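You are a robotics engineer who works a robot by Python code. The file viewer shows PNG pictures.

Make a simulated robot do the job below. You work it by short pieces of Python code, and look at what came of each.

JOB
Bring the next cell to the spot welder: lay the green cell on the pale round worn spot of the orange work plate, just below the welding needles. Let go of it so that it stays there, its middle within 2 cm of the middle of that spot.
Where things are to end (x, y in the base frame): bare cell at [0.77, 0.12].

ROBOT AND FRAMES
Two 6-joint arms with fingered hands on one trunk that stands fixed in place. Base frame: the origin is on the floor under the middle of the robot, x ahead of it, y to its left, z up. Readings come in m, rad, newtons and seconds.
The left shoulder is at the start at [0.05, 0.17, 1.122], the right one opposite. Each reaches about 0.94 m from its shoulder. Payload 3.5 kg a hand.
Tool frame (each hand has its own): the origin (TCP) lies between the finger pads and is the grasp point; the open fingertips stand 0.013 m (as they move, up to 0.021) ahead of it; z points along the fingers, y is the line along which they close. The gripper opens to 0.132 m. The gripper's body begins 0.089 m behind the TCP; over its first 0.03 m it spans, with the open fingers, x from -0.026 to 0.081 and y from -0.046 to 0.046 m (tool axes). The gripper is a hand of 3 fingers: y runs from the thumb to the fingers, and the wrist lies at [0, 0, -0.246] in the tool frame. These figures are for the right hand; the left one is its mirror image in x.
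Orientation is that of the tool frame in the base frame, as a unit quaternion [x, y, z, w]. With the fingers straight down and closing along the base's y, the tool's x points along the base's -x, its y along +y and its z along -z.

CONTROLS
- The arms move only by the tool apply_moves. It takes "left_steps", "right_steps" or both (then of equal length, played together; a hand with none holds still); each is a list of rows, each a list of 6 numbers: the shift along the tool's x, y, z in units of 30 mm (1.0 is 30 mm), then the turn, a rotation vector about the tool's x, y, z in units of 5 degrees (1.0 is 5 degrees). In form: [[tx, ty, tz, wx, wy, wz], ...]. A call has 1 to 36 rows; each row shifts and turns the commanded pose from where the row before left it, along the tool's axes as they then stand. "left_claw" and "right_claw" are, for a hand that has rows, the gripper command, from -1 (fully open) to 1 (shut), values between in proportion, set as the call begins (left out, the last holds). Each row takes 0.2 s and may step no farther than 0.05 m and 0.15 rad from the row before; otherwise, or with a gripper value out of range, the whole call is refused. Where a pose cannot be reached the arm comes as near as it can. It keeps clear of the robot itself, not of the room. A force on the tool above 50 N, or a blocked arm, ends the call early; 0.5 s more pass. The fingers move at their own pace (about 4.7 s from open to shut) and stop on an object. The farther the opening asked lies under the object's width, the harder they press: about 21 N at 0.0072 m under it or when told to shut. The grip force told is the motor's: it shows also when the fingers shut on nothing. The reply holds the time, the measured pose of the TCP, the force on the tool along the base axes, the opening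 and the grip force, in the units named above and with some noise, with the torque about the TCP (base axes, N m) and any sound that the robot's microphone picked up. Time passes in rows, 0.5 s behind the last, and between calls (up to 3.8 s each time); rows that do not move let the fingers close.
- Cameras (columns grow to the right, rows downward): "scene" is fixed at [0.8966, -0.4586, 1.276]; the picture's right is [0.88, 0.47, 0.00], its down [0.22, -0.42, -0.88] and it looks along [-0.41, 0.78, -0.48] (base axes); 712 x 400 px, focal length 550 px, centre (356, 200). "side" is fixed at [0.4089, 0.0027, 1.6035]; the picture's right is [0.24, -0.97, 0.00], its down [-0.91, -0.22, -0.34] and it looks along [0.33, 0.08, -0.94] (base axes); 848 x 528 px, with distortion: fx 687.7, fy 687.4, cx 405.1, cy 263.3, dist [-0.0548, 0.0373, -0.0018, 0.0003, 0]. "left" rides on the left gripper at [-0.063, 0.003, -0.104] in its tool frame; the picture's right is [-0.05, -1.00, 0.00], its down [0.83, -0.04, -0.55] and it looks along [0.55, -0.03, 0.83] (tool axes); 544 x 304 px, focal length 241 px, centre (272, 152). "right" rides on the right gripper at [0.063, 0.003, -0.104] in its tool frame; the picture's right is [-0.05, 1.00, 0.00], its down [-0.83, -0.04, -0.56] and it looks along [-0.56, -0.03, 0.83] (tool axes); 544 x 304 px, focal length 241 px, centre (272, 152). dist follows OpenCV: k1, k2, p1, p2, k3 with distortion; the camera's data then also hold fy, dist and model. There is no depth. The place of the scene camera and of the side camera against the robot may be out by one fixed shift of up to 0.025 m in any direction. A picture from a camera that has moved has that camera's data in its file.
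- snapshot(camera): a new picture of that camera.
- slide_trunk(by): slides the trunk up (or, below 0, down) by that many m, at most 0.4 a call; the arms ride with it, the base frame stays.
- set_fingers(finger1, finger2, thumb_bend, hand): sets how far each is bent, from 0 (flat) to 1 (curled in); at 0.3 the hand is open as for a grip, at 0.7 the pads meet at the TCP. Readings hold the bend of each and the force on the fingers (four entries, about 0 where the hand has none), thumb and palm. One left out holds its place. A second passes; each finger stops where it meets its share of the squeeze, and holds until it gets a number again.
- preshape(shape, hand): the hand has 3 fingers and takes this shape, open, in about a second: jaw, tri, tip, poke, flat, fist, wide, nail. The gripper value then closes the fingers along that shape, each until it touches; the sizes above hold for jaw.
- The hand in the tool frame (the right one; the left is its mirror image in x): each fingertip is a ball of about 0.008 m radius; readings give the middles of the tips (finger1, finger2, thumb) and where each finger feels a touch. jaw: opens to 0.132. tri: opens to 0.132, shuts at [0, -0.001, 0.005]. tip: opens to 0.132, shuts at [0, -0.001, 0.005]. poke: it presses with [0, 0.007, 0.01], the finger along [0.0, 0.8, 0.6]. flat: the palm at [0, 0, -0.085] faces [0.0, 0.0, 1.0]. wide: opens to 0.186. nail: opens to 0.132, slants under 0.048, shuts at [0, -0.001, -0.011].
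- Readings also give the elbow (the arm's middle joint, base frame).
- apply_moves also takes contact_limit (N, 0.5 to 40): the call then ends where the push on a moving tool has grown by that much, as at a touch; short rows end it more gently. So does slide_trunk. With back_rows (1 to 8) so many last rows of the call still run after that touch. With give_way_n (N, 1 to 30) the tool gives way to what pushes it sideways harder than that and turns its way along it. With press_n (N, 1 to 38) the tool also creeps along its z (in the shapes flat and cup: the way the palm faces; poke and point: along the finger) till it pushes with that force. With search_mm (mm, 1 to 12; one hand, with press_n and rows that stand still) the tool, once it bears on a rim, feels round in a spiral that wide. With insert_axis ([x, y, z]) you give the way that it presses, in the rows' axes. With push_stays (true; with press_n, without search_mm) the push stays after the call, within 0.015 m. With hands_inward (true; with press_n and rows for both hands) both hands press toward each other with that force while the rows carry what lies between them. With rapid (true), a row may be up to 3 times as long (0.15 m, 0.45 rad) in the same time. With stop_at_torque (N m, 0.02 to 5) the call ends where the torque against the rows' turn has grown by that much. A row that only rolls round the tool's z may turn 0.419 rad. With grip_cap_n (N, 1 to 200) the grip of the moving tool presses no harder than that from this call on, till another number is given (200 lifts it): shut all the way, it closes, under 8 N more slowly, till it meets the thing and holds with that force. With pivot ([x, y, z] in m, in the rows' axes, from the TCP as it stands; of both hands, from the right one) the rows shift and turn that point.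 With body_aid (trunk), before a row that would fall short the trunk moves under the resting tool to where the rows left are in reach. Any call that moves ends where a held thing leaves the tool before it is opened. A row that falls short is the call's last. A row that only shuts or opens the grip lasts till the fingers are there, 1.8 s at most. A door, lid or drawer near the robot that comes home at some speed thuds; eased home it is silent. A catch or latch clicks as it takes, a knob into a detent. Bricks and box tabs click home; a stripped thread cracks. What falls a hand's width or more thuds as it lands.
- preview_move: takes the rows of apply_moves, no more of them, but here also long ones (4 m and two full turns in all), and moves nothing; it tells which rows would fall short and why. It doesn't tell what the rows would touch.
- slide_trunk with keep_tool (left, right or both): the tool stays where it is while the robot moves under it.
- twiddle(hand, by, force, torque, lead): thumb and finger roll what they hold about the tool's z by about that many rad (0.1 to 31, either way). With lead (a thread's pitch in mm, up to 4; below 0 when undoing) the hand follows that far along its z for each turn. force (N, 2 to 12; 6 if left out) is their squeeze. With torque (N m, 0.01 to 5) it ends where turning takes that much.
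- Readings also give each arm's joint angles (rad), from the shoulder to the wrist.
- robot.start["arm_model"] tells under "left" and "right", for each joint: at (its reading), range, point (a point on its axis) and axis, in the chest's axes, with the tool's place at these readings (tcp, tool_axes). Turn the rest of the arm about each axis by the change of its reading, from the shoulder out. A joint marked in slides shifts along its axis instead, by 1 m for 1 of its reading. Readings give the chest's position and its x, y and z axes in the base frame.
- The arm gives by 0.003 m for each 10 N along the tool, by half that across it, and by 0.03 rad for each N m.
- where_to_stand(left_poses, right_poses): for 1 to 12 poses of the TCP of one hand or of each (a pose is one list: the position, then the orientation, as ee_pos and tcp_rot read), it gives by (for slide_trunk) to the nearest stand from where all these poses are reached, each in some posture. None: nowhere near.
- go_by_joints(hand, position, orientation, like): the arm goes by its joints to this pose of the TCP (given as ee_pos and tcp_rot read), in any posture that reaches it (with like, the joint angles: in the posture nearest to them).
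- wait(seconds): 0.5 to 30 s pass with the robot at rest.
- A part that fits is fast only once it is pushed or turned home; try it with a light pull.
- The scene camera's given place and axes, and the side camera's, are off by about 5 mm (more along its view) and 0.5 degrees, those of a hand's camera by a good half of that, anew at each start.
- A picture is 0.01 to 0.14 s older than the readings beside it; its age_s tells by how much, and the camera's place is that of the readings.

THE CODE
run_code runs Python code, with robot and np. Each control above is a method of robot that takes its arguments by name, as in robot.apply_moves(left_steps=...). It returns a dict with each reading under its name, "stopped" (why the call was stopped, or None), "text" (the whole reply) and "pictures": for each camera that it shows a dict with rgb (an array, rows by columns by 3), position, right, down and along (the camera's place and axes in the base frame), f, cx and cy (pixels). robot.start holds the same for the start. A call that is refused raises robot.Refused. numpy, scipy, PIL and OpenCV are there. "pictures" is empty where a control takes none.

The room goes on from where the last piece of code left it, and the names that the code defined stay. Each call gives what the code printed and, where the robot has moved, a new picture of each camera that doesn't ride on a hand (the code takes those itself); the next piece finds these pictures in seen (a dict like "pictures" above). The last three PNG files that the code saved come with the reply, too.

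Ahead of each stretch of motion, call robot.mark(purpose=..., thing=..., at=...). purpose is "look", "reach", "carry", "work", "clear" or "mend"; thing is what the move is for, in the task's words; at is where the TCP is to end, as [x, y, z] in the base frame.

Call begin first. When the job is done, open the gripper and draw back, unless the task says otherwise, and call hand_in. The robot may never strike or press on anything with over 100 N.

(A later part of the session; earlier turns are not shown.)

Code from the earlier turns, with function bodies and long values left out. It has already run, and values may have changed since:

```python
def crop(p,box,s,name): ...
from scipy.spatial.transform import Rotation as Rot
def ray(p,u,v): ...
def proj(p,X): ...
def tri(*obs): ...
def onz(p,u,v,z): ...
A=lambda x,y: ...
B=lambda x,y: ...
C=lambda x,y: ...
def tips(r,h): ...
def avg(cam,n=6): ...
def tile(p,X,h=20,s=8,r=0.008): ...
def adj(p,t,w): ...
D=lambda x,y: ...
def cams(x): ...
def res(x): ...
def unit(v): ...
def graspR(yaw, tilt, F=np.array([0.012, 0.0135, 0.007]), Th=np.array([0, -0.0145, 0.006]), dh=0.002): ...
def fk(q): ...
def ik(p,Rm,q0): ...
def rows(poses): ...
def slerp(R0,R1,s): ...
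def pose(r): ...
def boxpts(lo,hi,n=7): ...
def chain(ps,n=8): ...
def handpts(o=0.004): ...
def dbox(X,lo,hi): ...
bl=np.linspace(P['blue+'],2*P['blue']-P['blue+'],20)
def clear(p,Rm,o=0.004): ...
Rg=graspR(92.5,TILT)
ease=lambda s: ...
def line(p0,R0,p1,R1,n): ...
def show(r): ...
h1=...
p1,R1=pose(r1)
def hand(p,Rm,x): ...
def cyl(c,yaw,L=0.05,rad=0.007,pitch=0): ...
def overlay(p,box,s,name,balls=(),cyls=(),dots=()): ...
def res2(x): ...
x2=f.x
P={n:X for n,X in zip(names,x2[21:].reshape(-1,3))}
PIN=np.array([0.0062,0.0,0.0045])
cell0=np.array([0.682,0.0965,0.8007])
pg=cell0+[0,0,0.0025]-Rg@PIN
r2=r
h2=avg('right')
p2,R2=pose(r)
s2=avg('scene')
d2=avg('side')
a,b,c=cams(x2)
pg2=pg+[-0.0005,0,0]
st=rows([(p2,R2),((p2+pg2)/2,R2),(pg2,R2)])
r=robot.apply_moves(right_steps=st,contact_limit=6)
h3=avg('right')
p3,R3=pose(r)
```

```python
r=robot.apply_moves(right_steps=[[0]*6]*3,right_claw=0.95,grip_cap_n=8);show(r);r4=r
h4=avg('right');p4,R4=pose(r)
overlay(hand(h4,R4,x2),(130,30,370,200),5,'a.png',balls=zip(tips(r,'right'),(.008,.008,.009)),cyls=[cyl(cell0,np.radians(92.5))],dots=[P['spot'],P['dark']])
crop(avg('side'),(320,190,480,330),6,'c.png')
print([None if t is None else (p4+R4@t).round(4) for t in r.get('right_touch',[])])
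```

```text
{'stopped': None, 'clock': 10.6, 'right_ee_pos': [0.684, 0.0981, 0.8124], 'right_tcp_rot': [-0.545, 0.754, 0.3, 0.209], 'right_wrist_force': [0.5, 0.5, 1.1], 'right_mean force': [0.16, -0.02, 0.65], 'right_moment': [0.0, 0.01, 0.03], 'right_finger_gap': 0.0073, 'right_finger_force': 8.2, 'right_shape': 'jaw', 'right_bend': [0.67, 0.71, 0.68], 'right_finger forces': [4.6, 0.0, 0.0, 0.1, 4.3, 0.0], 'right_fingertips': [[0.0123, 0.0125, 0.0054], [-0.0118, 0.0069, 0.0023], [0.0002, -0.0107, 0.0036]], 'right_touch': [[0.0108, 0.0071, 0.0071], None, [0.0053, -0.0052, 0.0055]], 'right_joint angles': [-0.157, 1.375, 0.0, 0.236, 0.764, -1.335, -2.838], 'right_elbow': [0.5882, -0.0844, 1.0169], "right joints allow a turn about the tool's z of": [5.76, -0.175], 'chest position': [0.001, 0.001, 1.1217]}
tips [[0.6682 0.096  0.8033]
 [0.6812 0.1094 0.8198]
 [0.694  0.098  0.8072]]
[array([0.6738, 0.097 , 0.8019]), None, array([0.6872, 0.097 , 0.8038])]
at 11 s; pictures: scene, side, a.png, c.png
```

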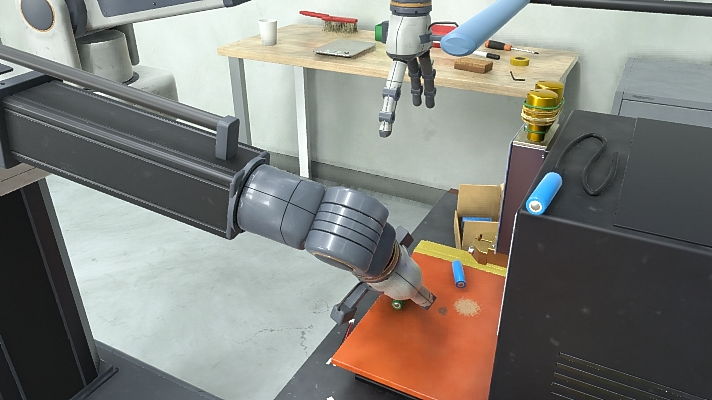

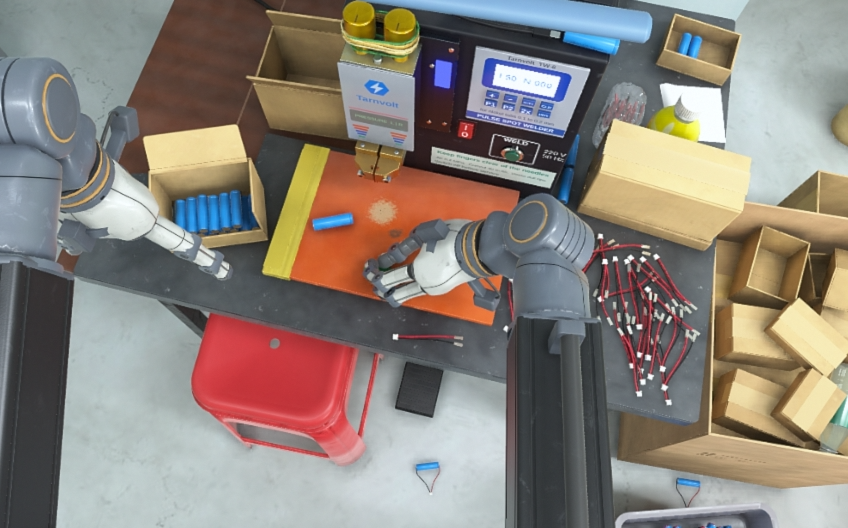

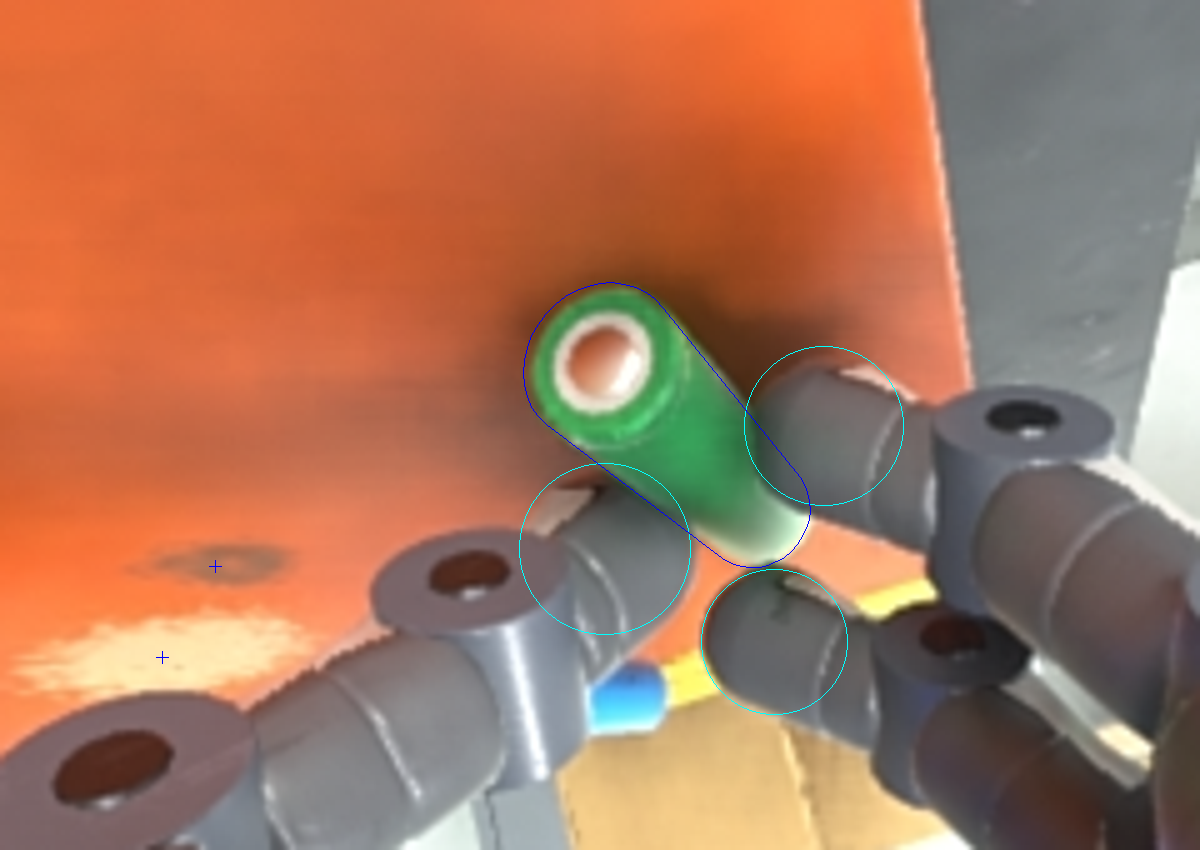

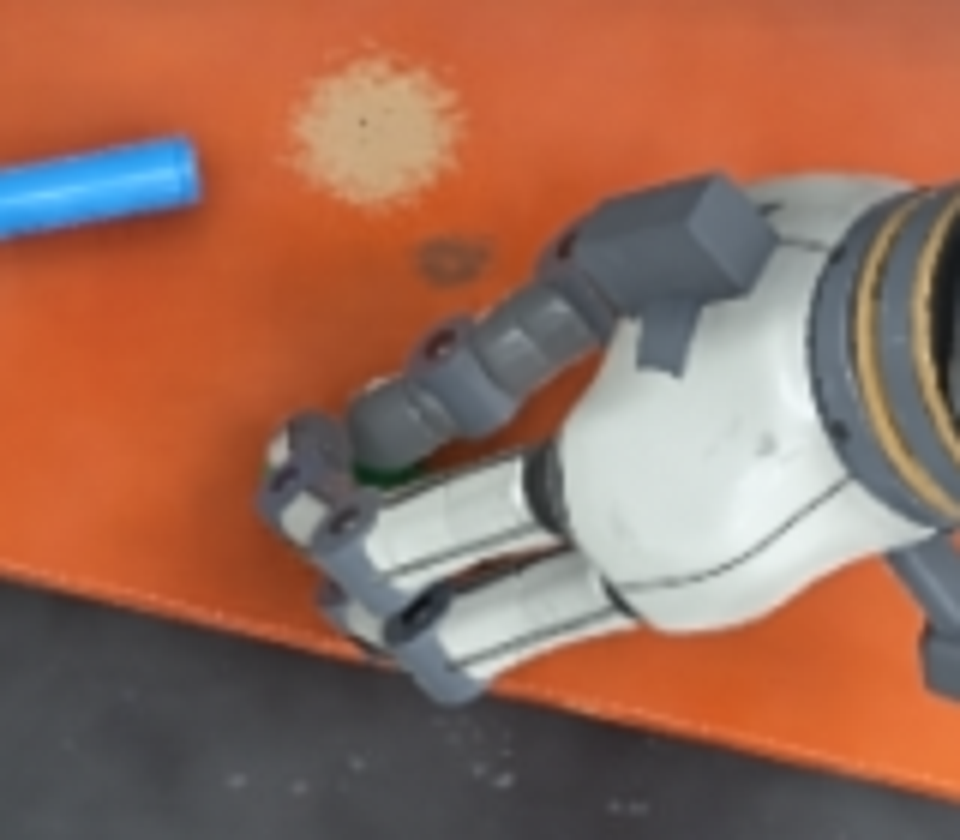

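```python
def handpts(o=0.004):
    H=[(boxpts([-.028,-.046,-.17],[.028,.046,-.089]),0),(boxpts([-.052,-.015,-.14],[-.028,.015,-.105]),0),(boxpts([.028,-.02,-.135],[.081,.02,-.095]),0)]
    for x in(.012,-.012):H.append((chain([[x,.027,-.089],[x,.040+o*.5,-.048],[x,.026+o*.8,-.018],[x,.0125+o,.005]]),.0095))
    H.append((chain([[0,-.027,-.089],[0,-.041-o*.5,-.048],[0,-.025-o*.8,-.019],[0,-.012-o,.004]]),.0105))
    H.append((chain([[0,0,-.2],[0,0,-.246]]),.06))
    return H
ct=R4.T@(np.array([0.6813,0.097,0.8005])-p4);print(ct)
Rz=lambda d:Rot.from_euler('z',d,degrees=True).as_matrix()
c0=p4+R4@ct
for dy in(-50,-42,-35,-30):
    for tg in([.765,.1195],[.765,.117],[.763,.116]):
        Rm=Rz(dy)@R4;print(dy,tg,clear(np.r_[tg,c0[2]]-Rm@ct,Rm,0.005),clear(np.r_[tg,c0[2]+.008]-Rm@ct,Rm,0))
robot.mark(purpose='carry',thing='green cell',at=[float(v) for v in np.r_[.765,.117,c0[2]]-Rz(-37)@R4@ct])
st=rows([(p4,R4),(p4+[0,0,.003],R4),(p4+[0.0005,0,.009],R4),(p4+[0.002,0,.016],R4)])
r=robot.apply_moves(right_steps=st);show(r);r5=r
h5=avg('right');p5,R5=pose(r)
overlay(hand(h5,R5,x2),(130,30,370,200),5,'a.png',cyls=[cyl(p5+R5@ct,np.radians(92.5))],dots=[P['spot'],P['dark']])
```

```text
[ 0.00927325 -0.00036299  0.00799906]
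-50 [0.765, 0.1195] {'holder': 0.01, 'head': 0.041, 'blue': 0.006, 'cam': 0.032} {'holder': 0.005, 'head': 0.041, 'blue': 0.013, 'cam': 0.04}
-50 [0.765, 0.117] {'holder': 0.01, 'head': 0.042, 'blue': 0.008, 'cam': 0.032} {'holder': 0.005, 'head': 0.042, 'blue': 0.015, 'cam': 0.04}
-50 [0.763, 0.116] {'holder': 0.012, 'head': 0.045, 'blue': 0.009, 'cam': 0.032} {'holder': 0.006, 'head': 0.045, 'blue': 0.015, 'cam': 0.04}
-42 [0.765, 0.1195] {'holder': 0.012, 'head': 0.035, 'blue': 0.007, 'cam': 0.032} {'holder': 0.006, 'head': 0.035, 'blue': 0.014, 'cam': 0.04}
-42 [0.765, 0.117] {'holder': 0.012, 'head': 0.037, 'blue': 0.01, 'cam': 0.032} {'holder': 0.006, 'head': 0.037, 'blue': 0.016, 'cam': 0.04}
-42 [0.763, 0.116] {'holder': 0.014, 'head': 0.039, 'blue': 0.01, 'cam': 0.032} {'holder': 0.008, 'head': 0.039, 'blue': 0.016, 'cam': 0.04}
-35 [0.765, 0.1195] {'holder': 0.013, 'head': 0.03, 'blue': 0.008, 'cam': 0.032} {'holder': 0.007, 'head': 0.03, 'blue': 0.015, 'cam': 0.04}
-35 [0.765, 0.117] {'holder': 0.013, 'head': 0.032, 'blue': 0.011, 'cam': 0.032} {'holder': 0.007, 'head': 0.032, 'blue': 0.017, 'cam': 0.04}
-35 [0.763, 0.116] {'holder': 0.015, 'head': 0.034, 'blue': 0.011, 'cam': 0.032} {'holder': 0.009, 'head': 0.034, 'blue': 0.017, 'cam': 0.04}
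-30 [0.765, 0.1195] {'holder': 0.014, 'head': 0.026, 'blue': 0.01, 'cam': 0.032} {'holder': 0.008, 'head': 0.026, 'blue': 0.015, 'cam': 0.04}
-30 [0.765, 0.117] {'holder': 0.014, 'head': 0.028, 'blue': 0.012, 'cam': 0.032} {'holder': 0.008, 'head': 0.028, 'blue': 0.018, 'cam': 0.04}
-30 [0.763, 0.116] {'holder': 0.016, 'head': 0.03, 'blue': 0.013, 'cam': 0.032} {'holder': 0.009, 'head': 0.03, 'blue': 0.018, 'cam': 0.04}
{'stopped': 'stopped in row 3 (right hand): the held thing left the tool; the commanded pose is now the measured one', 'clock': 11.7, 'right_ee_pos': [0.6866, 0.0993, 0.83], 'right_tcp_rot': [-0.546, 0.755, 0.3, 0.208], 'right_wrist_force': [-0.1, 0.1, 0.3], 'right_moment': [0.0, 0.0, 0.0], 'right_finger_gap': 0.0047, 'right_finger_force': 0.0, 'right_shape': 'jaw', 'right_bend': [0.7, 0.69, 0.68], 'right_finger forces': [0.0, 0.0, 0.0, 0.0, 0.0, 0.1], 'right_fingertips': [[0.0118, 0.009, 0.0048], [-0.0129, 0.0091, 0.0047], [0.0002, -0.0107, 0.0036]], 'right_joint angles': [-0.157, 1.401, 0.0, 0.236, 0.761, -1.354, -2.82], 'right_elbow': [0.5897, -0.0872, 1.0274], "right joints allow a turn about the tool's z of": [5.76, -0.175], 'chest position': [0.0011, 0.001, 1.1217]}
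tips [[0.6742 0.0963 0.8209]
 [0.682  0.1136 0.8369]
 [0.6966 0.0992 0.8248]]
at 12 s; pictures: scene, side, a.png
```

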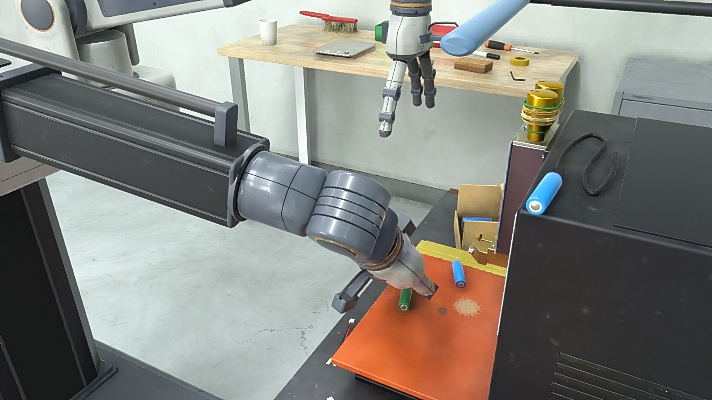

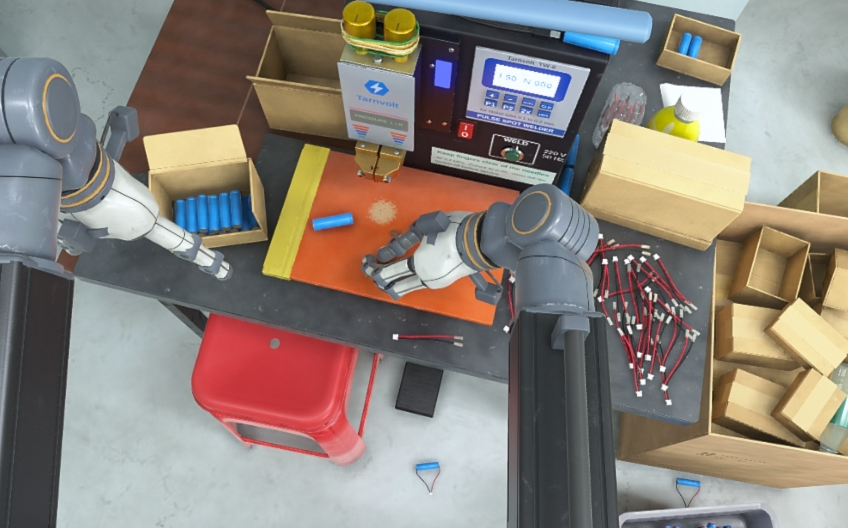

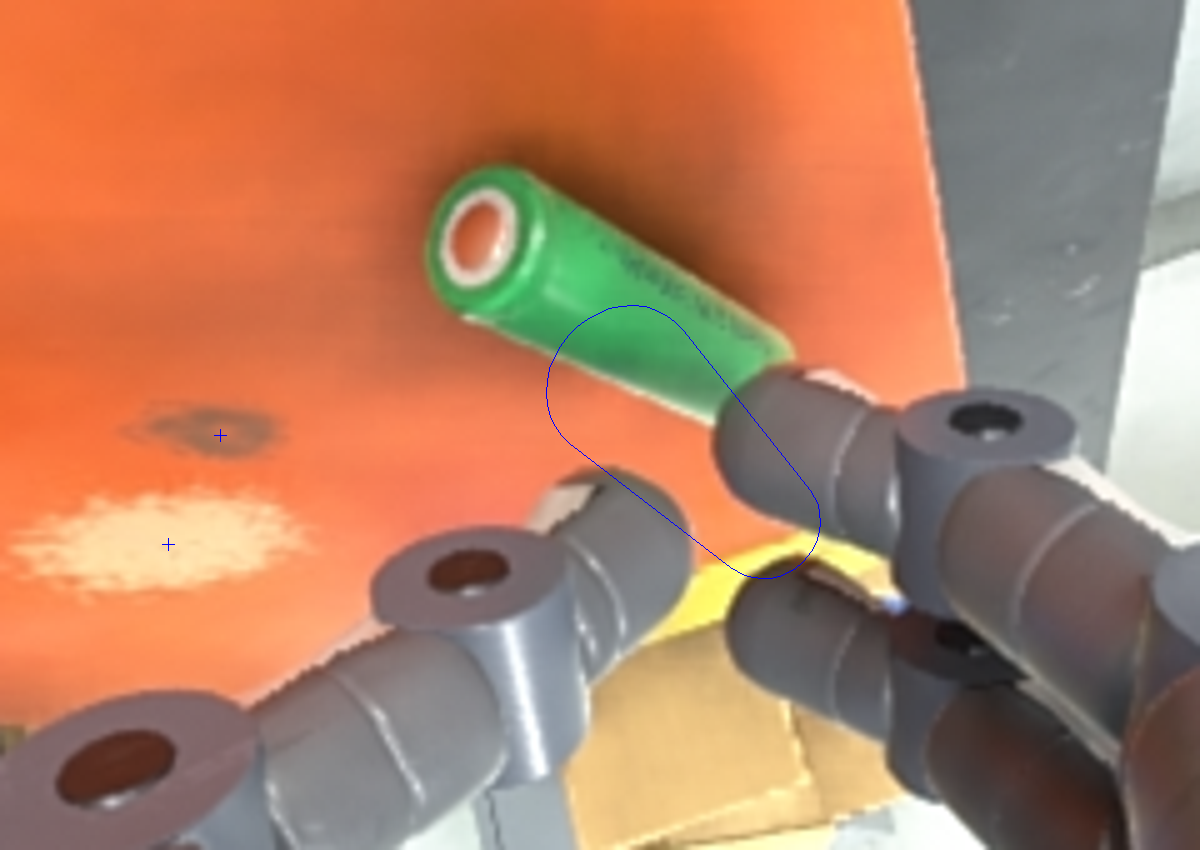

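```python
s5=avg('scene');d5=avg('side');h5b=avg('right')
print(np.abs(h5b['rgb'].astype(int)-h5['rgb'])[50:120,200:300].mean())
def gmask(p,box):
    im=p['rgb'].astype(float);g=im[...,1]-im[...,0]
    m=np.zeros(g.shape,bool);m[box[1]:box[3],box[0]:box[2]]=True
    return g*m-100*(~m)
H5=hand(h5,R5,x2);a,b,c=cams(x2)
E=lambda x,y:(130+x/5,30+y/5)
for z in(.799,.8007,.8025):
    e=onz(H5,*E(479,236),z);m=onz(H5,*E(715,362),z);d=unit(m-e)
    print(z,e.round(4),np.degrees(np.arctan2(d[1],d[0])).round(1),(e+d*.025).round(4))
H1=hand(h1,R1,x2);H2=hand(h2,R2,x2);H3=hand(h3,R3,x2);H4=hand(h4,R4,x2)
print('end',tri((H1,E(590,166)),(H2,E(608,350)),(H3,E(605,357))))
print('end+side',tri((H1,E(590,166)),(H2,E(608,350)),(H3,E(605,357)),(a,A(570,833))))
print('dark',tri((H1,E(262,387)),(H2,E(226,556)),(H3,E(222,560)),(H4,E(222,565)),(H5,E(212,430))))
e=onz(H5,*E(479,236),.8007);m=onz(H5,*E(715,362),.8007);d=unit(m-e);cell1=e+d*.0245;yaw1=np.arctan2(d[1],d[0])
overlay(H5,(130,30,370,200),5,'a.png',cyls=[cyl(cell1,yaw1,L=.049)])
bb=dict(b);bb['rgb']=s5['rgb'];overlay(bb,(375,265,455,325),12,'b.png',cyls=[cyl(cell1,yaw1,L=.049)])
aa=dict(a);aa['rgb']=d5['rgb'];overlay(aa,(340,230,440,310),10,'c.png',cyls=[cyl(cell1,yaw1,L=.049)])
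```

```text
3.325095238095238
0.799 [0.6943 0.0733 0.799 ] 106.7 [0.6871 0.0973 0.799 ]
0.8007 [0.6935 0.071  0.8007] 106.7 [0.6863 0.0949 0.8007]
0.8025 [0.6927 0.0685 0.8025] 106.7 [0.6855 0.0924 0.8025]
end (array([0.6827, 0.0715, 0.8012]), [0.0001, 0.0002, 0.0002])
end+side (array([0.6826, 0.071 , 0.8014]), [0.0001, 0.0002, 0.0003, 0.0])
dark (array([0.7378, 0.0953, 0.7947]), [0.0003, 0.0005, 0.0006, 0.0005, 0.0012])
at 12 s; pictures: a.png, b.png, c.png
```

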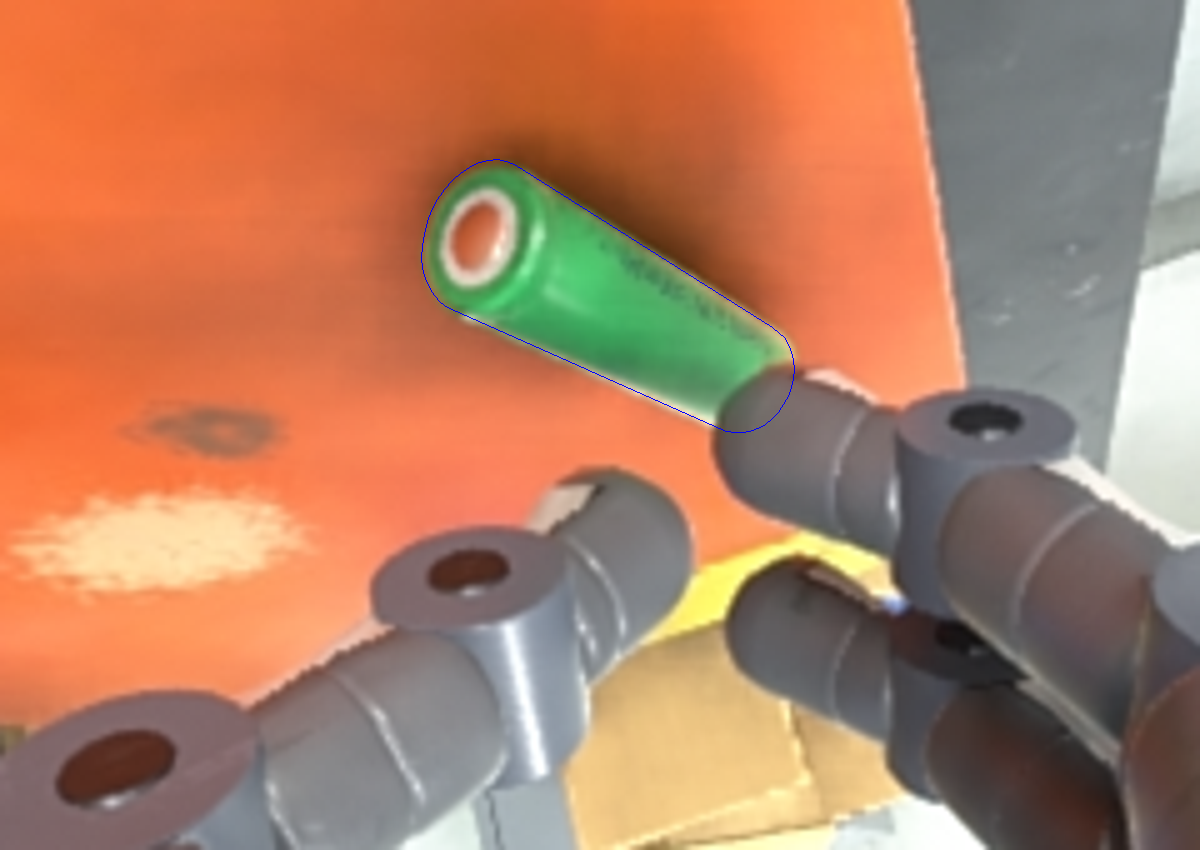

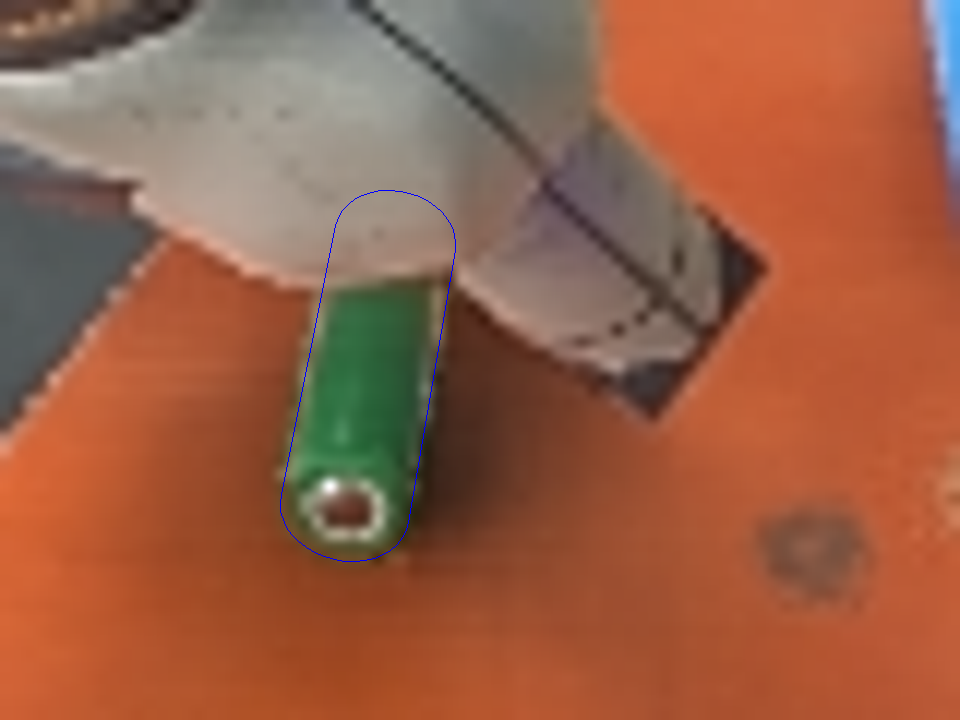

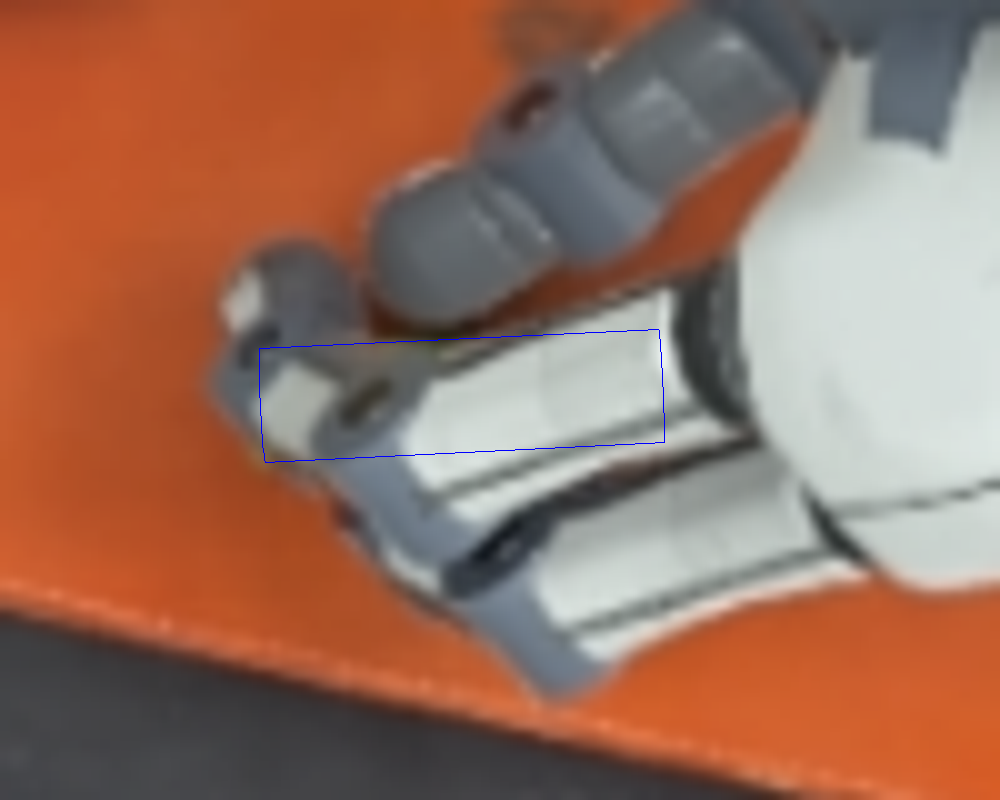

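```python
Rdown=np.diag([-1.,1,-1])
def lean(yaw,tilt):return Rz(yaw)@Rot.from_euler('y',-tilt,degrees=True).as_matrix()@Rdown
ZP=0.7942
ax1=np.array([np.cos(yaw1),np.sin(yaw1),0]);cell1=np.array([0.6863,0.0948,ZP+.007])
Rv=lean(101,0);pv_=cell1-0.0055*ax1;pv_[2]=ZP+0.0138;pv_=pv_+Rv@[0,0.0003,0]
q=np.array(r5['right_joint angles'])
for s in np.linspace(0,1,6):
    q=ik(p5+(pv_+[0,0,.022]-p5)*s,slerp(R5,Rv,s),q);print(q.round(3))
print(ik(pv_,Rv,q).round(3))
def handpts(o=0.004):
    H=[(boxpts([-.027,-.046,-.17],[.027,.046,-.085],9),0),(boxpts([-.052,-.015,-.14],[-.028,.015,-.105]),0),(boxpts([.028,-.02,-.135],[.081,.02,-.095]),0)]
    for x in(.012,-.012):H.append((chain([[x,.027,-.089],[x,.041+o*.5,-.048],[x,.028+o*.8,-.018],[x,.0145+o,.005]]),.0105))
    H.append((chain([[0,-.027,-.089],[0,-.042-o*.5,-.048],[0,-.027-o*.8,-.019],[0,-.0155-o,.004]]),.012))
    H.append((chain([[0,0,-.14],[0,0,-.2]]),.042));H.append((np.array([[0,0,-.246]]),.068))
    return H
hold=np.vstack([chain([[.83,.103,z],[.776,.100,z],[.762,.115,z],[.762,.137,z],[.776,.152,z],[.83,.149,z]],12) for z in(.880,.889,.897)]+[chain([[.7595,.108,z],[.7595,.112,z],[.763,.108,z]],2) for z in(.886,.892)]+[chain([[.7595,.145,z],[.7595,.141,z]],2) for z in(.886,.892)]+[chain([[.767,y,.903],[.765,y,.862]],10) for y in(.122,.129)])
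def clear(p,Rm,o=0.004):
    out=dict(holder=9,head=9,blue=9)
    for i,(X,r) in enumerate(handpts(o)):
        W=p+X@Rm.T
        dh=dbox((hold-p)@Rm,X.min(0),X.max(0)) if i<3 else np.linalg.norm(W[:,None]-hold[None],axis=2).min()-r
        if dh<out['holder']:out['holder']=dh;out['by']=i
        out['head']=min(out['head'],dbox(W,[.795,.088,.905],[.85,.165,1.1])-r)
        out['blue']=min(out['blue'],np.linalg.norm(W[:,None]-bl[None],axis=2).min()-r-.007)
    return {k:round(float(v),3) for k,v in out.items()}
bl=np.linspace(P['blue+'],2*P['blue']-P['blue+'],20)
ct=np.array([-0.0055,0,0.0068])
for tilt in(14,18,22):
    for yaw in(20,35,50):
        for tg in([.765,.119],[.761,.116]):
            Rm=lean(yaw,tilt);t=np.radians(tilt);cz=ZP+.007*np.cos(t)+.0245*np.sin(t)
            print(tilt,yaw,tg,clear(np.r_[tg,cz]-Rm@ct,Rm))
```

```text
[-0.157  1.399 -0.     0.238  0.76  -1.353 -2.82 ]
[-0.195  1.435  0.     0.246  0.606 -1.392 -2.834]
[-0.239  1.464 -0.     0.253  0.453 -1.428 -2.855]
[-0.285  1.486  0.     0.26   0.302 -1.458 -2.882]
[-0.335  1.498  0.     0.266  0.151 -1.484 -2.913]
[-0.386  1.503  0.     0.27   0.    -1.504 -2.948]
[-0.386  1.471 -0.     0.272  0.    -1.472 -2.948]
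14 20 [0.765, 0.119] {'holder': 0.003, 'head': 0.008, 'blue': 0.004, 'by': 0.0}
14 20 [0.761, 0.116] {'holder': 0.005, 'head': 0.012, 'blue': 0.008, 'by': 0.0}
14 35 [0.765, 0.119] {'holder': 0.003, 'head': 0.007, 'blue': 0.006, 'by': 0.0}
14 35 [0.761, 0.116] {'holder': 0.004, 'head': 0.011, 'blue': 0.006, 'by': 0.0}
14 50 [0.765, 0.119] {'holder': 0.003, 'head': 0.002, 'blue': 0.005, 'by': 0.0}
14 50 [0.761, 0.116] {'holder': 0.004, 'head': 0.005, 'blue': 0.006, 'by': 0.0}
18 20 [0.765, 0.119] {'holder': 0.007, 'head': 0.016, 'blue': 0.004, 'by': 0.0}
18 20 [0.761, 0.116] {'holder': 0.01, 'head': 0.02, 'blue': 0.008, 'by': 0.0}
18 35 [0.765, 0.119] {'holder': 0.006, 'head': 0.013, 'blue': 0.007, 'by': 0.0}
18 35 [0.761, 0.116] {'holder': 0.01, 'head': 0.017, 'blue': 0.007, 'by': 0.0}
18 50 [0.765, 0.119] {'holder': 0.005, 'head': 0.005, 'blue': 0.006, 'by': 0.0}
18 50 [0.761, 0.116] {'holder': 0.008, 'head': 0.009, 'blue': 0.007, 'by': 0.0}
22 20 [0.765, 0.119] {'holder': 0.012, 'head': 0.024, 'blue': 0.004, 'by': 0.0}
22 20 [0.761, 0.116] {'holder': 0.015, 'head': 0.028, 'blue': 0.008, 'by': 0.0}
22 35 [0.765, 0.119] {'holder': 0.011, 'head': 0.02, 'blue': 0.008, 'by': 0.0}
22 35 [0.761, 0.116] {'holder': 0.014, 'head': 0.024, 'blue': 0.007, 'by': 0.0}
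22 50 [0.765, 0.119] {'holder': 0.009, 'head': 0.011, 'blue': 0.007, 'by': 0.0}
22 50 [0.761, 0.116] {'holder': 0.013, 'head': 0.015, 'blue': 0.008, 'by': 0.0}
at 12 s; pictures: none, as the robot has not moved
```

```python
n=12;path=[]
pe=pv_+[0,0,.004]
for s in np.linspace(0,1,n+1):
    k=ease(min(1,s/.75));dz=ease(max(0,(s-.55)/.45))
    p=p5+(pe-p5)*[k,k,dz];path.append((p,slerp(R5,Rv,k)))
st=rows(path);print(np.abs(st).max(0));pv=robot.preview_move(right_steps=st)['text'];print(pv)
if pv.startswith('every row'):
    robot.mark(purpose='mend',thing='green cell',at=[float(v) for v in pv_])
    r=robot.apply_moves(right_steps=st,right_claw=0.6);show(r)
    if not r['stopped']:
        r=robot.apply_moves(right_steps=[[0,0,0.05,0,0,0]]*4,contact_limit=3);show(r)
    r6=r;h6=avg('right');p6,R6=pose(r)
    overlay(hand(h6,R6,x2),(150,60,390,230),5,'a.png',balls=zip(tips(r,'right'),(.008,.008,.009)),cyls=[cyl(cell1,yaw1,L=.049)])
    crop(avg('scene'),(360,240,480,330),8,'b.png')
```

```text
[0.0491007  0.01228384 0.16384697 0.11924253 1.43045824 0.92513159]
every row is in reach
right fingertips at the last pose, as now bent (base frame): [[0.68, 0.075, 0.806], [0.676, 0.099, 0.806], [0.697, 0.091, 0.808]]
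{'stopped': None, 'clock': 14.4, 'right_ee_pos': [0.6866, 0.0876, 0.8108], 'right_tcp_rot': [0.771, -0.636, 0.0, 0.0], 'right_wrist_force': [0.9, 0.6, -0.6], 'right_moment': [0.0, -0.01, 0.01], 'right_finger_gap': 0.0276, 'right_finger_force': 0.1, 'right_shape': 'jaw', 'right_bend': [0.62, 0.62, 0.61], 'right_finger forces': [0.0, 0.0, 0.0, 0.0, 0.1, 0.0], 'right_fingertips': [[0.013, 0.0216, 0.004], [-0.0122, 0.0212, 0.0047], [0.0, -0.0213, 0.0032]], 'right_joint angles': [-0.386, 1.48, 0.0, 0.269, 0.0, -1.478, -2.948], 'right_elbow': [0.5919, 0.0517, 1.0666], "right joints allow a turn about the tool's z of": [5.934, 0.0], 'chest position': [0.0011, 0.0012, 1.1217]}
tips [[0.6679 0.0707 0.8068]
 [0.6635 0.0955 0.8061]
 [0.7075 0.0917 0.8076]]
{'stopped': "stopped in row 4 (right hand): the force on the tool changed by as much as was asked; the commanded pose now lies on the row's line, as far along as the tool got", 'clock': 15.8, 'right_ee_pos': [0.6863, 0.088, 0.8081], 'right_tcp_rot': [0.771, -0.636, -0.001, -0.001], 'right_wrist_force': [0.0, 0.4, 1.5], 'right_moment': [-0.01, 0.04, 0.0], 'right_finger_gap': 0.0276, 'right_finger_force': 0.0, 'right_shape': 'jaw', 'right_bend': [0.62, 0.62, 0.61], 'right_finger forces': [1.9, 0.6, 0.0, 0.0, 0.0, 0.2], 'right_fingertips': [[0.013, 0.0216, 0.004], [-0.0122, 0.0212, 0.0047], [0.0, -0.0213, 0.0032]], 'right_touch': [[0.012, 0.0196, 0.0133], [-0.0114, 0.0204, 0.015], None], 'right_joint angles': [-0.384, 1.475, 0.0, 0.269, 0.002, -1.475, -2.95], 'right_elbow': [0.5924, 0.0505, 1.065], "right joints allow a turn about the tool's z of": [5.934, 0.0], 'chest position': [0.0009, 0.0011, 1.1218]}
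tips [[0.6676 0.0711 0.8041]
 [0.6632 0.096  0.8034]
 [0.7072 0.0921 0.8049]]
at 16 s; pictures: scene, side, a.png, b.png
```

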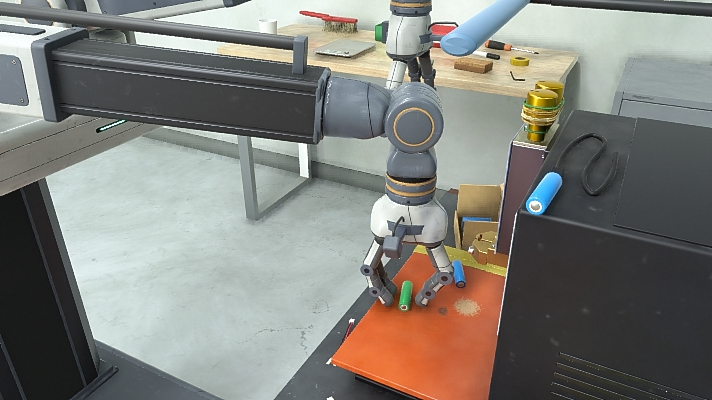

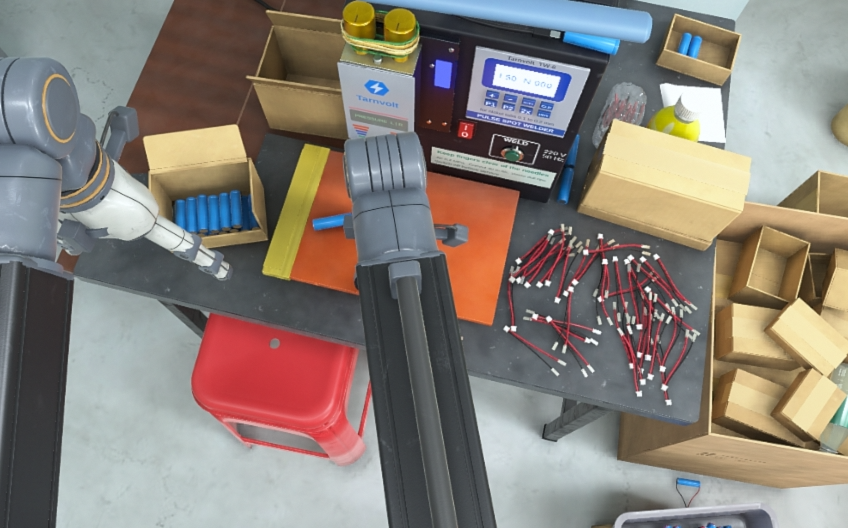

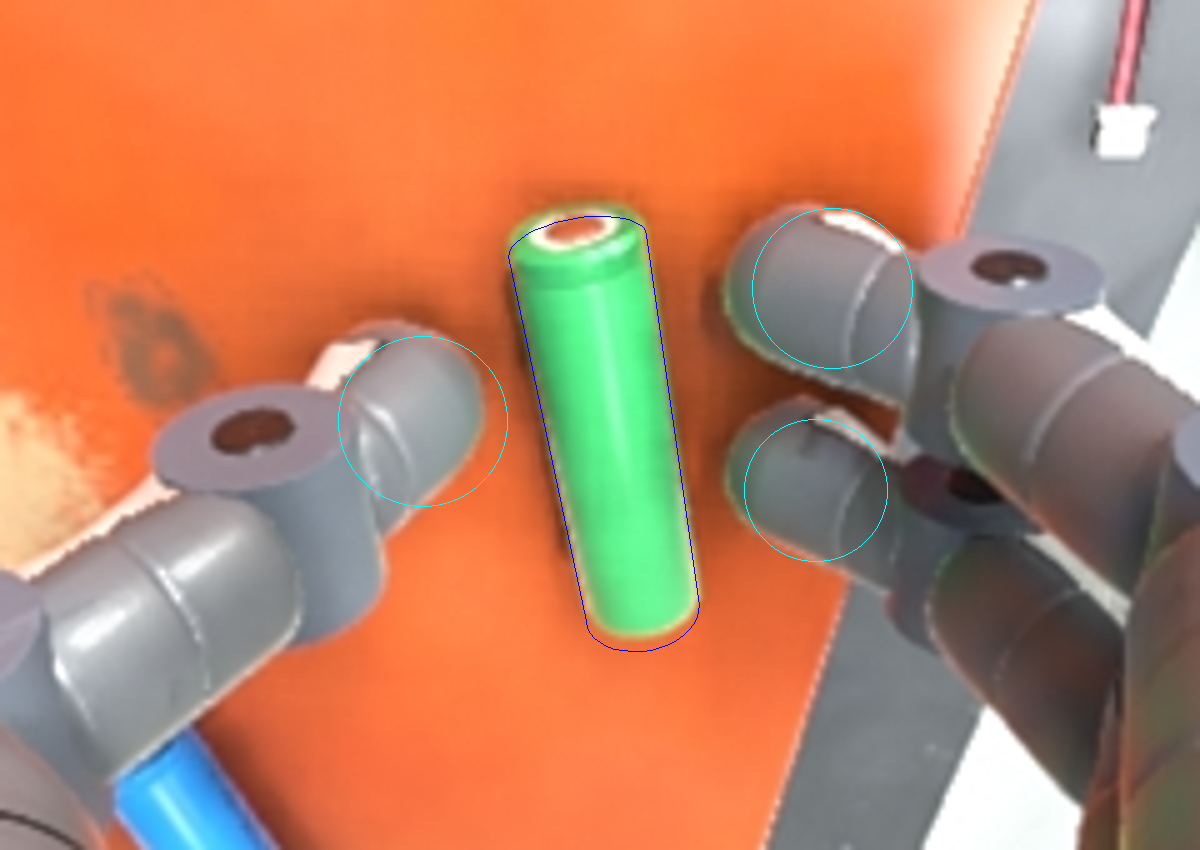

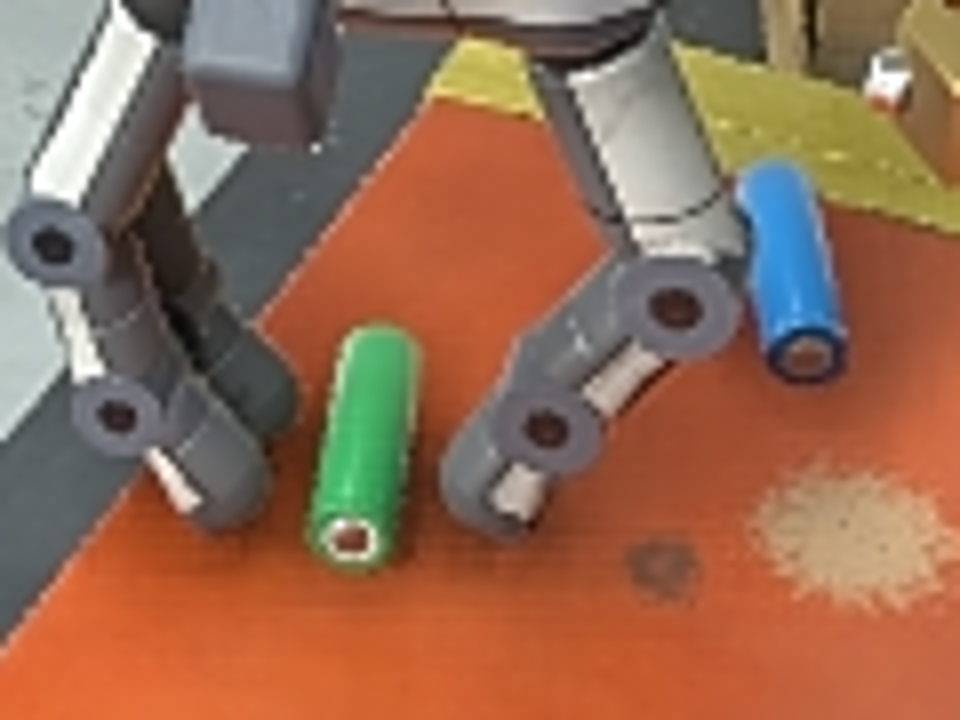

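```python
r=robot.apply_moves(right_steps=[[0]*6]*3,right_claw=1,grip_cap_n=8,press_n=2);show(r);r7=r
h7=avg('right');p7,R7=pose(r)
print([None if t is None else (p7+R7@t).round(4) for t in r.get('right_touch',[])])
overlay(hand(h7,R7,x2),(150,60,390,230),5,'a.png',cyls=[cyl(cell1,yaw1,L=.049)])
crop(avg('scene'),(360,240,480,330),8,'b.png')
```

```text
{'stopped': None, 'clock': 18.4, 'right_ee_pos': [0.6859, 0.0885, 0.8081], 'right_tcp_rot': [0.771, -0.636, -0.001, -0.001], 'right_wrist_force': [1.1, -0.2, 1.6], 'right_mean force': [0.33, 0.15, 2.07], 'right_moment': [0.04, 0.01, -0.01], 'right_finger_gap': 0.0108, 'right_finger_force': 8.0, 'right_shape': 'jaw', 'right_bend': [0.68, 0.68, 0.66], 'right_finger forces': [3.4, 4.7, 0.0, 0.0, 7.6, 0.0], 'right_fingertips': [[0.0116, 0.0122, 0.004], [-0.0121, 0.0123, 0.0047], [0.0006, -0.015, 0.0036]], 'right_touch': [[0.0114, 0.0064, 0.0073], [-0.0128, 0.0072, 0.0076], [-0.0003, -0.0082, 0.0054]], 'right_joint angles': [-0.386, 1.475, 0.0, 0.269, 0.002, -1.473, -2.948], 'right_elbow': [0.5924, 0.0505, 1.065], "right joints allow a turn about the tool's z of": [5.934, 0.0], 'chest position': [0.0009, 0.0011, 1.1217]}
tips [[0.6761 0.0748 0.8041]
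 [0.6715 0.0981 0.8034]
 [0.7007 0.0908 0.8045]]
[array([0.6818, 0.0761, 0.8008]), array([0.6764, 0.0997, 0.8005]), array([0.6939, 0.0904, 0.8027])]
at 18 s; pictures: scene, side, a.png, b.png
```

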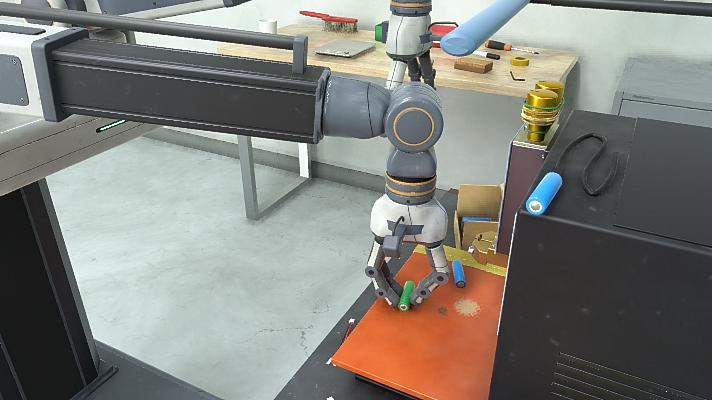

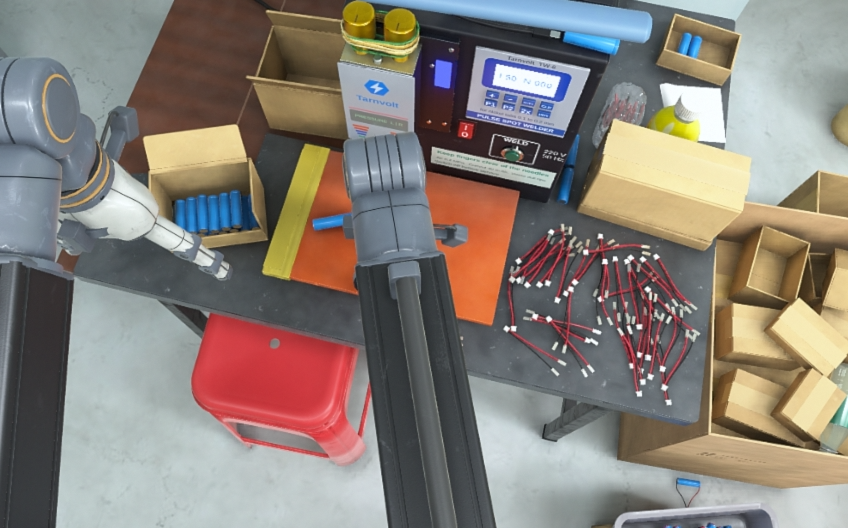

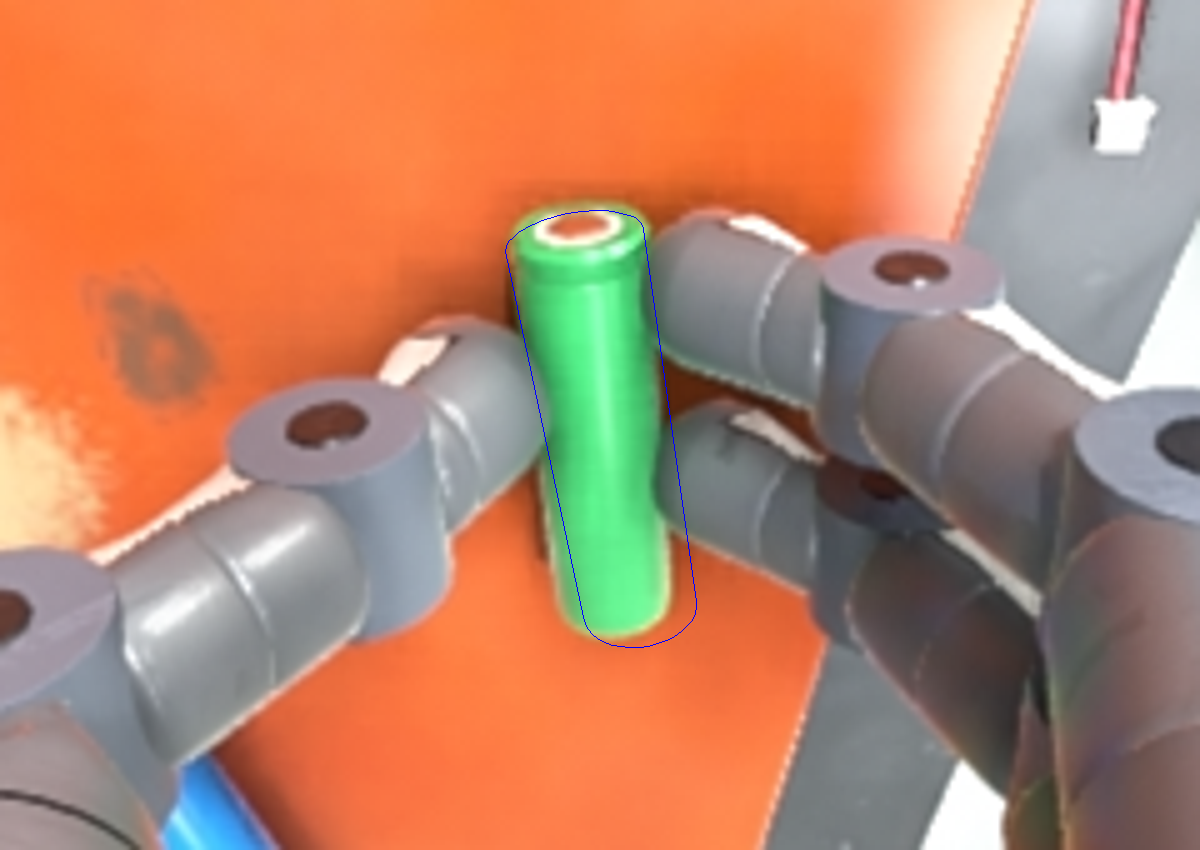

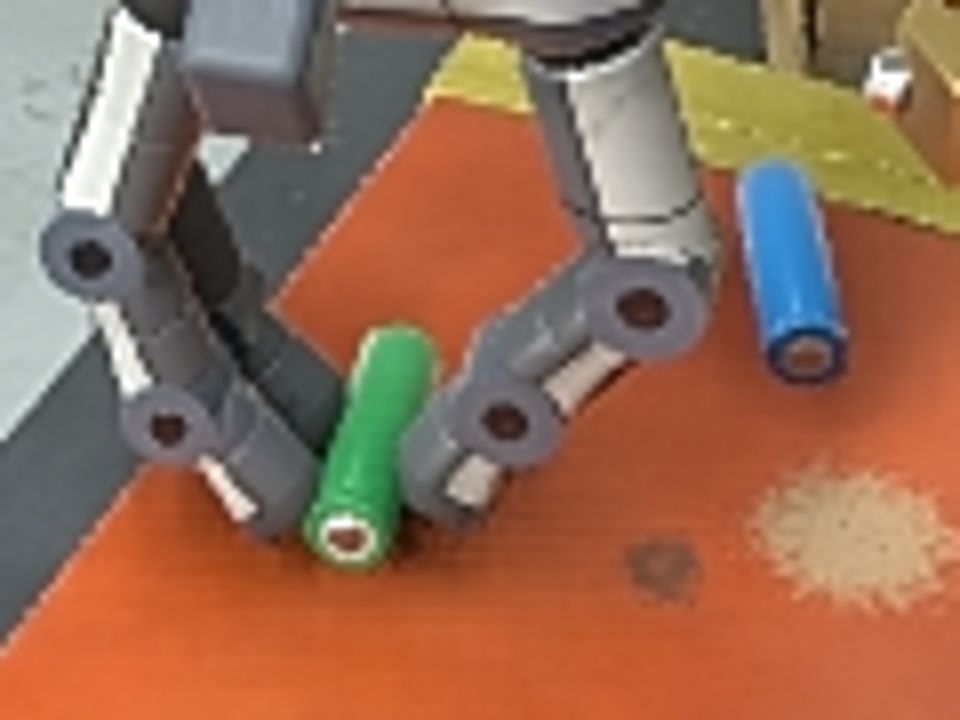

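```python
ct=np.array([-0.005,-0.001,0.007])
YAW,TP=25,20
hd=Rz(YAW)@[1,0,0];Rpl=lean(YAW,TP)
ppl=np.array([.7635,.1165,0])-0.003*hd-Rpl@ct;ppl[2]=ZP+0.0198
ppre=ppl-0.016*hd+[0,0,0.006]
print(ppl,clear(ppl,Rpl,0.004))
n=18;path=[]
for s in np.linspace(0,1,n+1):
    k=ease(max(0,(s-.11)/.89));kr=ease(np.clip((s-.08)/.88,0,1))
    p=p7+(ppre-p7)*k;p[2]=p7[2]+0.022*ease(min(1,s/.3))+(ppre[2]-p7[2]-0.022)*ease(np.clip((s-.45)/.5,0,1))
    path.append((p,slerp(R7,Rpl,kr)))
cl=[clear(p,Rm,0) for p,Rm in path];mn={k:min(c[k] for c in cl) for k in('holder','head','blue')};print(mn)
st=rows(path);print(np.linalg.norm(np.array(st)[:,3:],axis=1).max()*np.radians(5))
pv=robot.preview_move(right_steps=st)['text'];print(pv)
if pv.startswith('every row') and min(mn.values())>=0.009:
    robot.mark(purpose='carry',thing='green cell',at=[float(v) for v in ppl])
    r=robot.apply_moves(right_steps=st);show(r);r8=r
    h8=avg('right');p8,R8=pose(r)
    overlay(hand(h8,R8,x2),(120,40,420,304),4,'a.png',cyls=[cyl(p8+R8@ct,np.radians(YAW),L=.049,pitch=np.radians(TP))],dots=[P['spot'],P['dark'],P['blue+']])
    crop(avg('scene'),(390,170,540,340),6,'b.png');crop(avg('side'),(290,110,490,310),5,'c.png')
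```

```text
[0.75393038 0.11314099 0.814     ] {'holder': 0.013, 'head': 0.023, 'blue': 0.008, 'by': 0.0}
{'holder': 0.022, 'head': 0.037, 'blue': 0.016}
0.1289138096350103
every row is in reach
right fingertips at the last pose, as now bent (base frame): [[0.727, 0.113, 0.81], [0.747, 0.123, 0.818], [0.748, 0.094, 0.815]]
{'stopped': None, 'clock': 22.2, 'right_ee_pos': [0.7396, 0.1077, 0.8186], 'right_tcp_rot': [-0.215, 0.961, 0.036, 0.168], 'right_wrist_force': [-0.2, -0.1, -0.8], 'right_moment': [0.03, 0.01, 0.02], 'right_finger_gap': 0.0108, 'right_finger_force': 8.1, 'right_shape': 'jaw', 'right_bend': [0.68, 0.68, 0.66], 'right_finger forces': [3.3, 3.6, 0.0, 0.0, 7.4, 0.0], 'right_fingertips': [[0.0116, 0.0122, 0.004], [-0.0121, 0.0123, 0.0047], [0.0006, -0.015, 0.0036]], 'right_touch': [[0.0111, 0.0067, 0.0066], [-0.0118, 0.0061, 0.0072], [-0.0005, -0.0081, 0.0052]], 'right_joint angles': [-0.375, 1.466, 0.0, 0.243, 0.023, -1.121, -1.642], 'right_elbow': [0.5703, 0.0357, 1.0621], "right joints allow a turn about the tool's z of": [4.538, -1.222], 'chest position': [0.0011, 0.0012, 1.1217]}
tips [[0.7258 0.1146 0.8109]
 [0.7461 0.1244 0.8182]
 [0.7466 0.0944 0.8151]]
at 22 s; pictures: scene, side, a.png, b.png, c.png
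```

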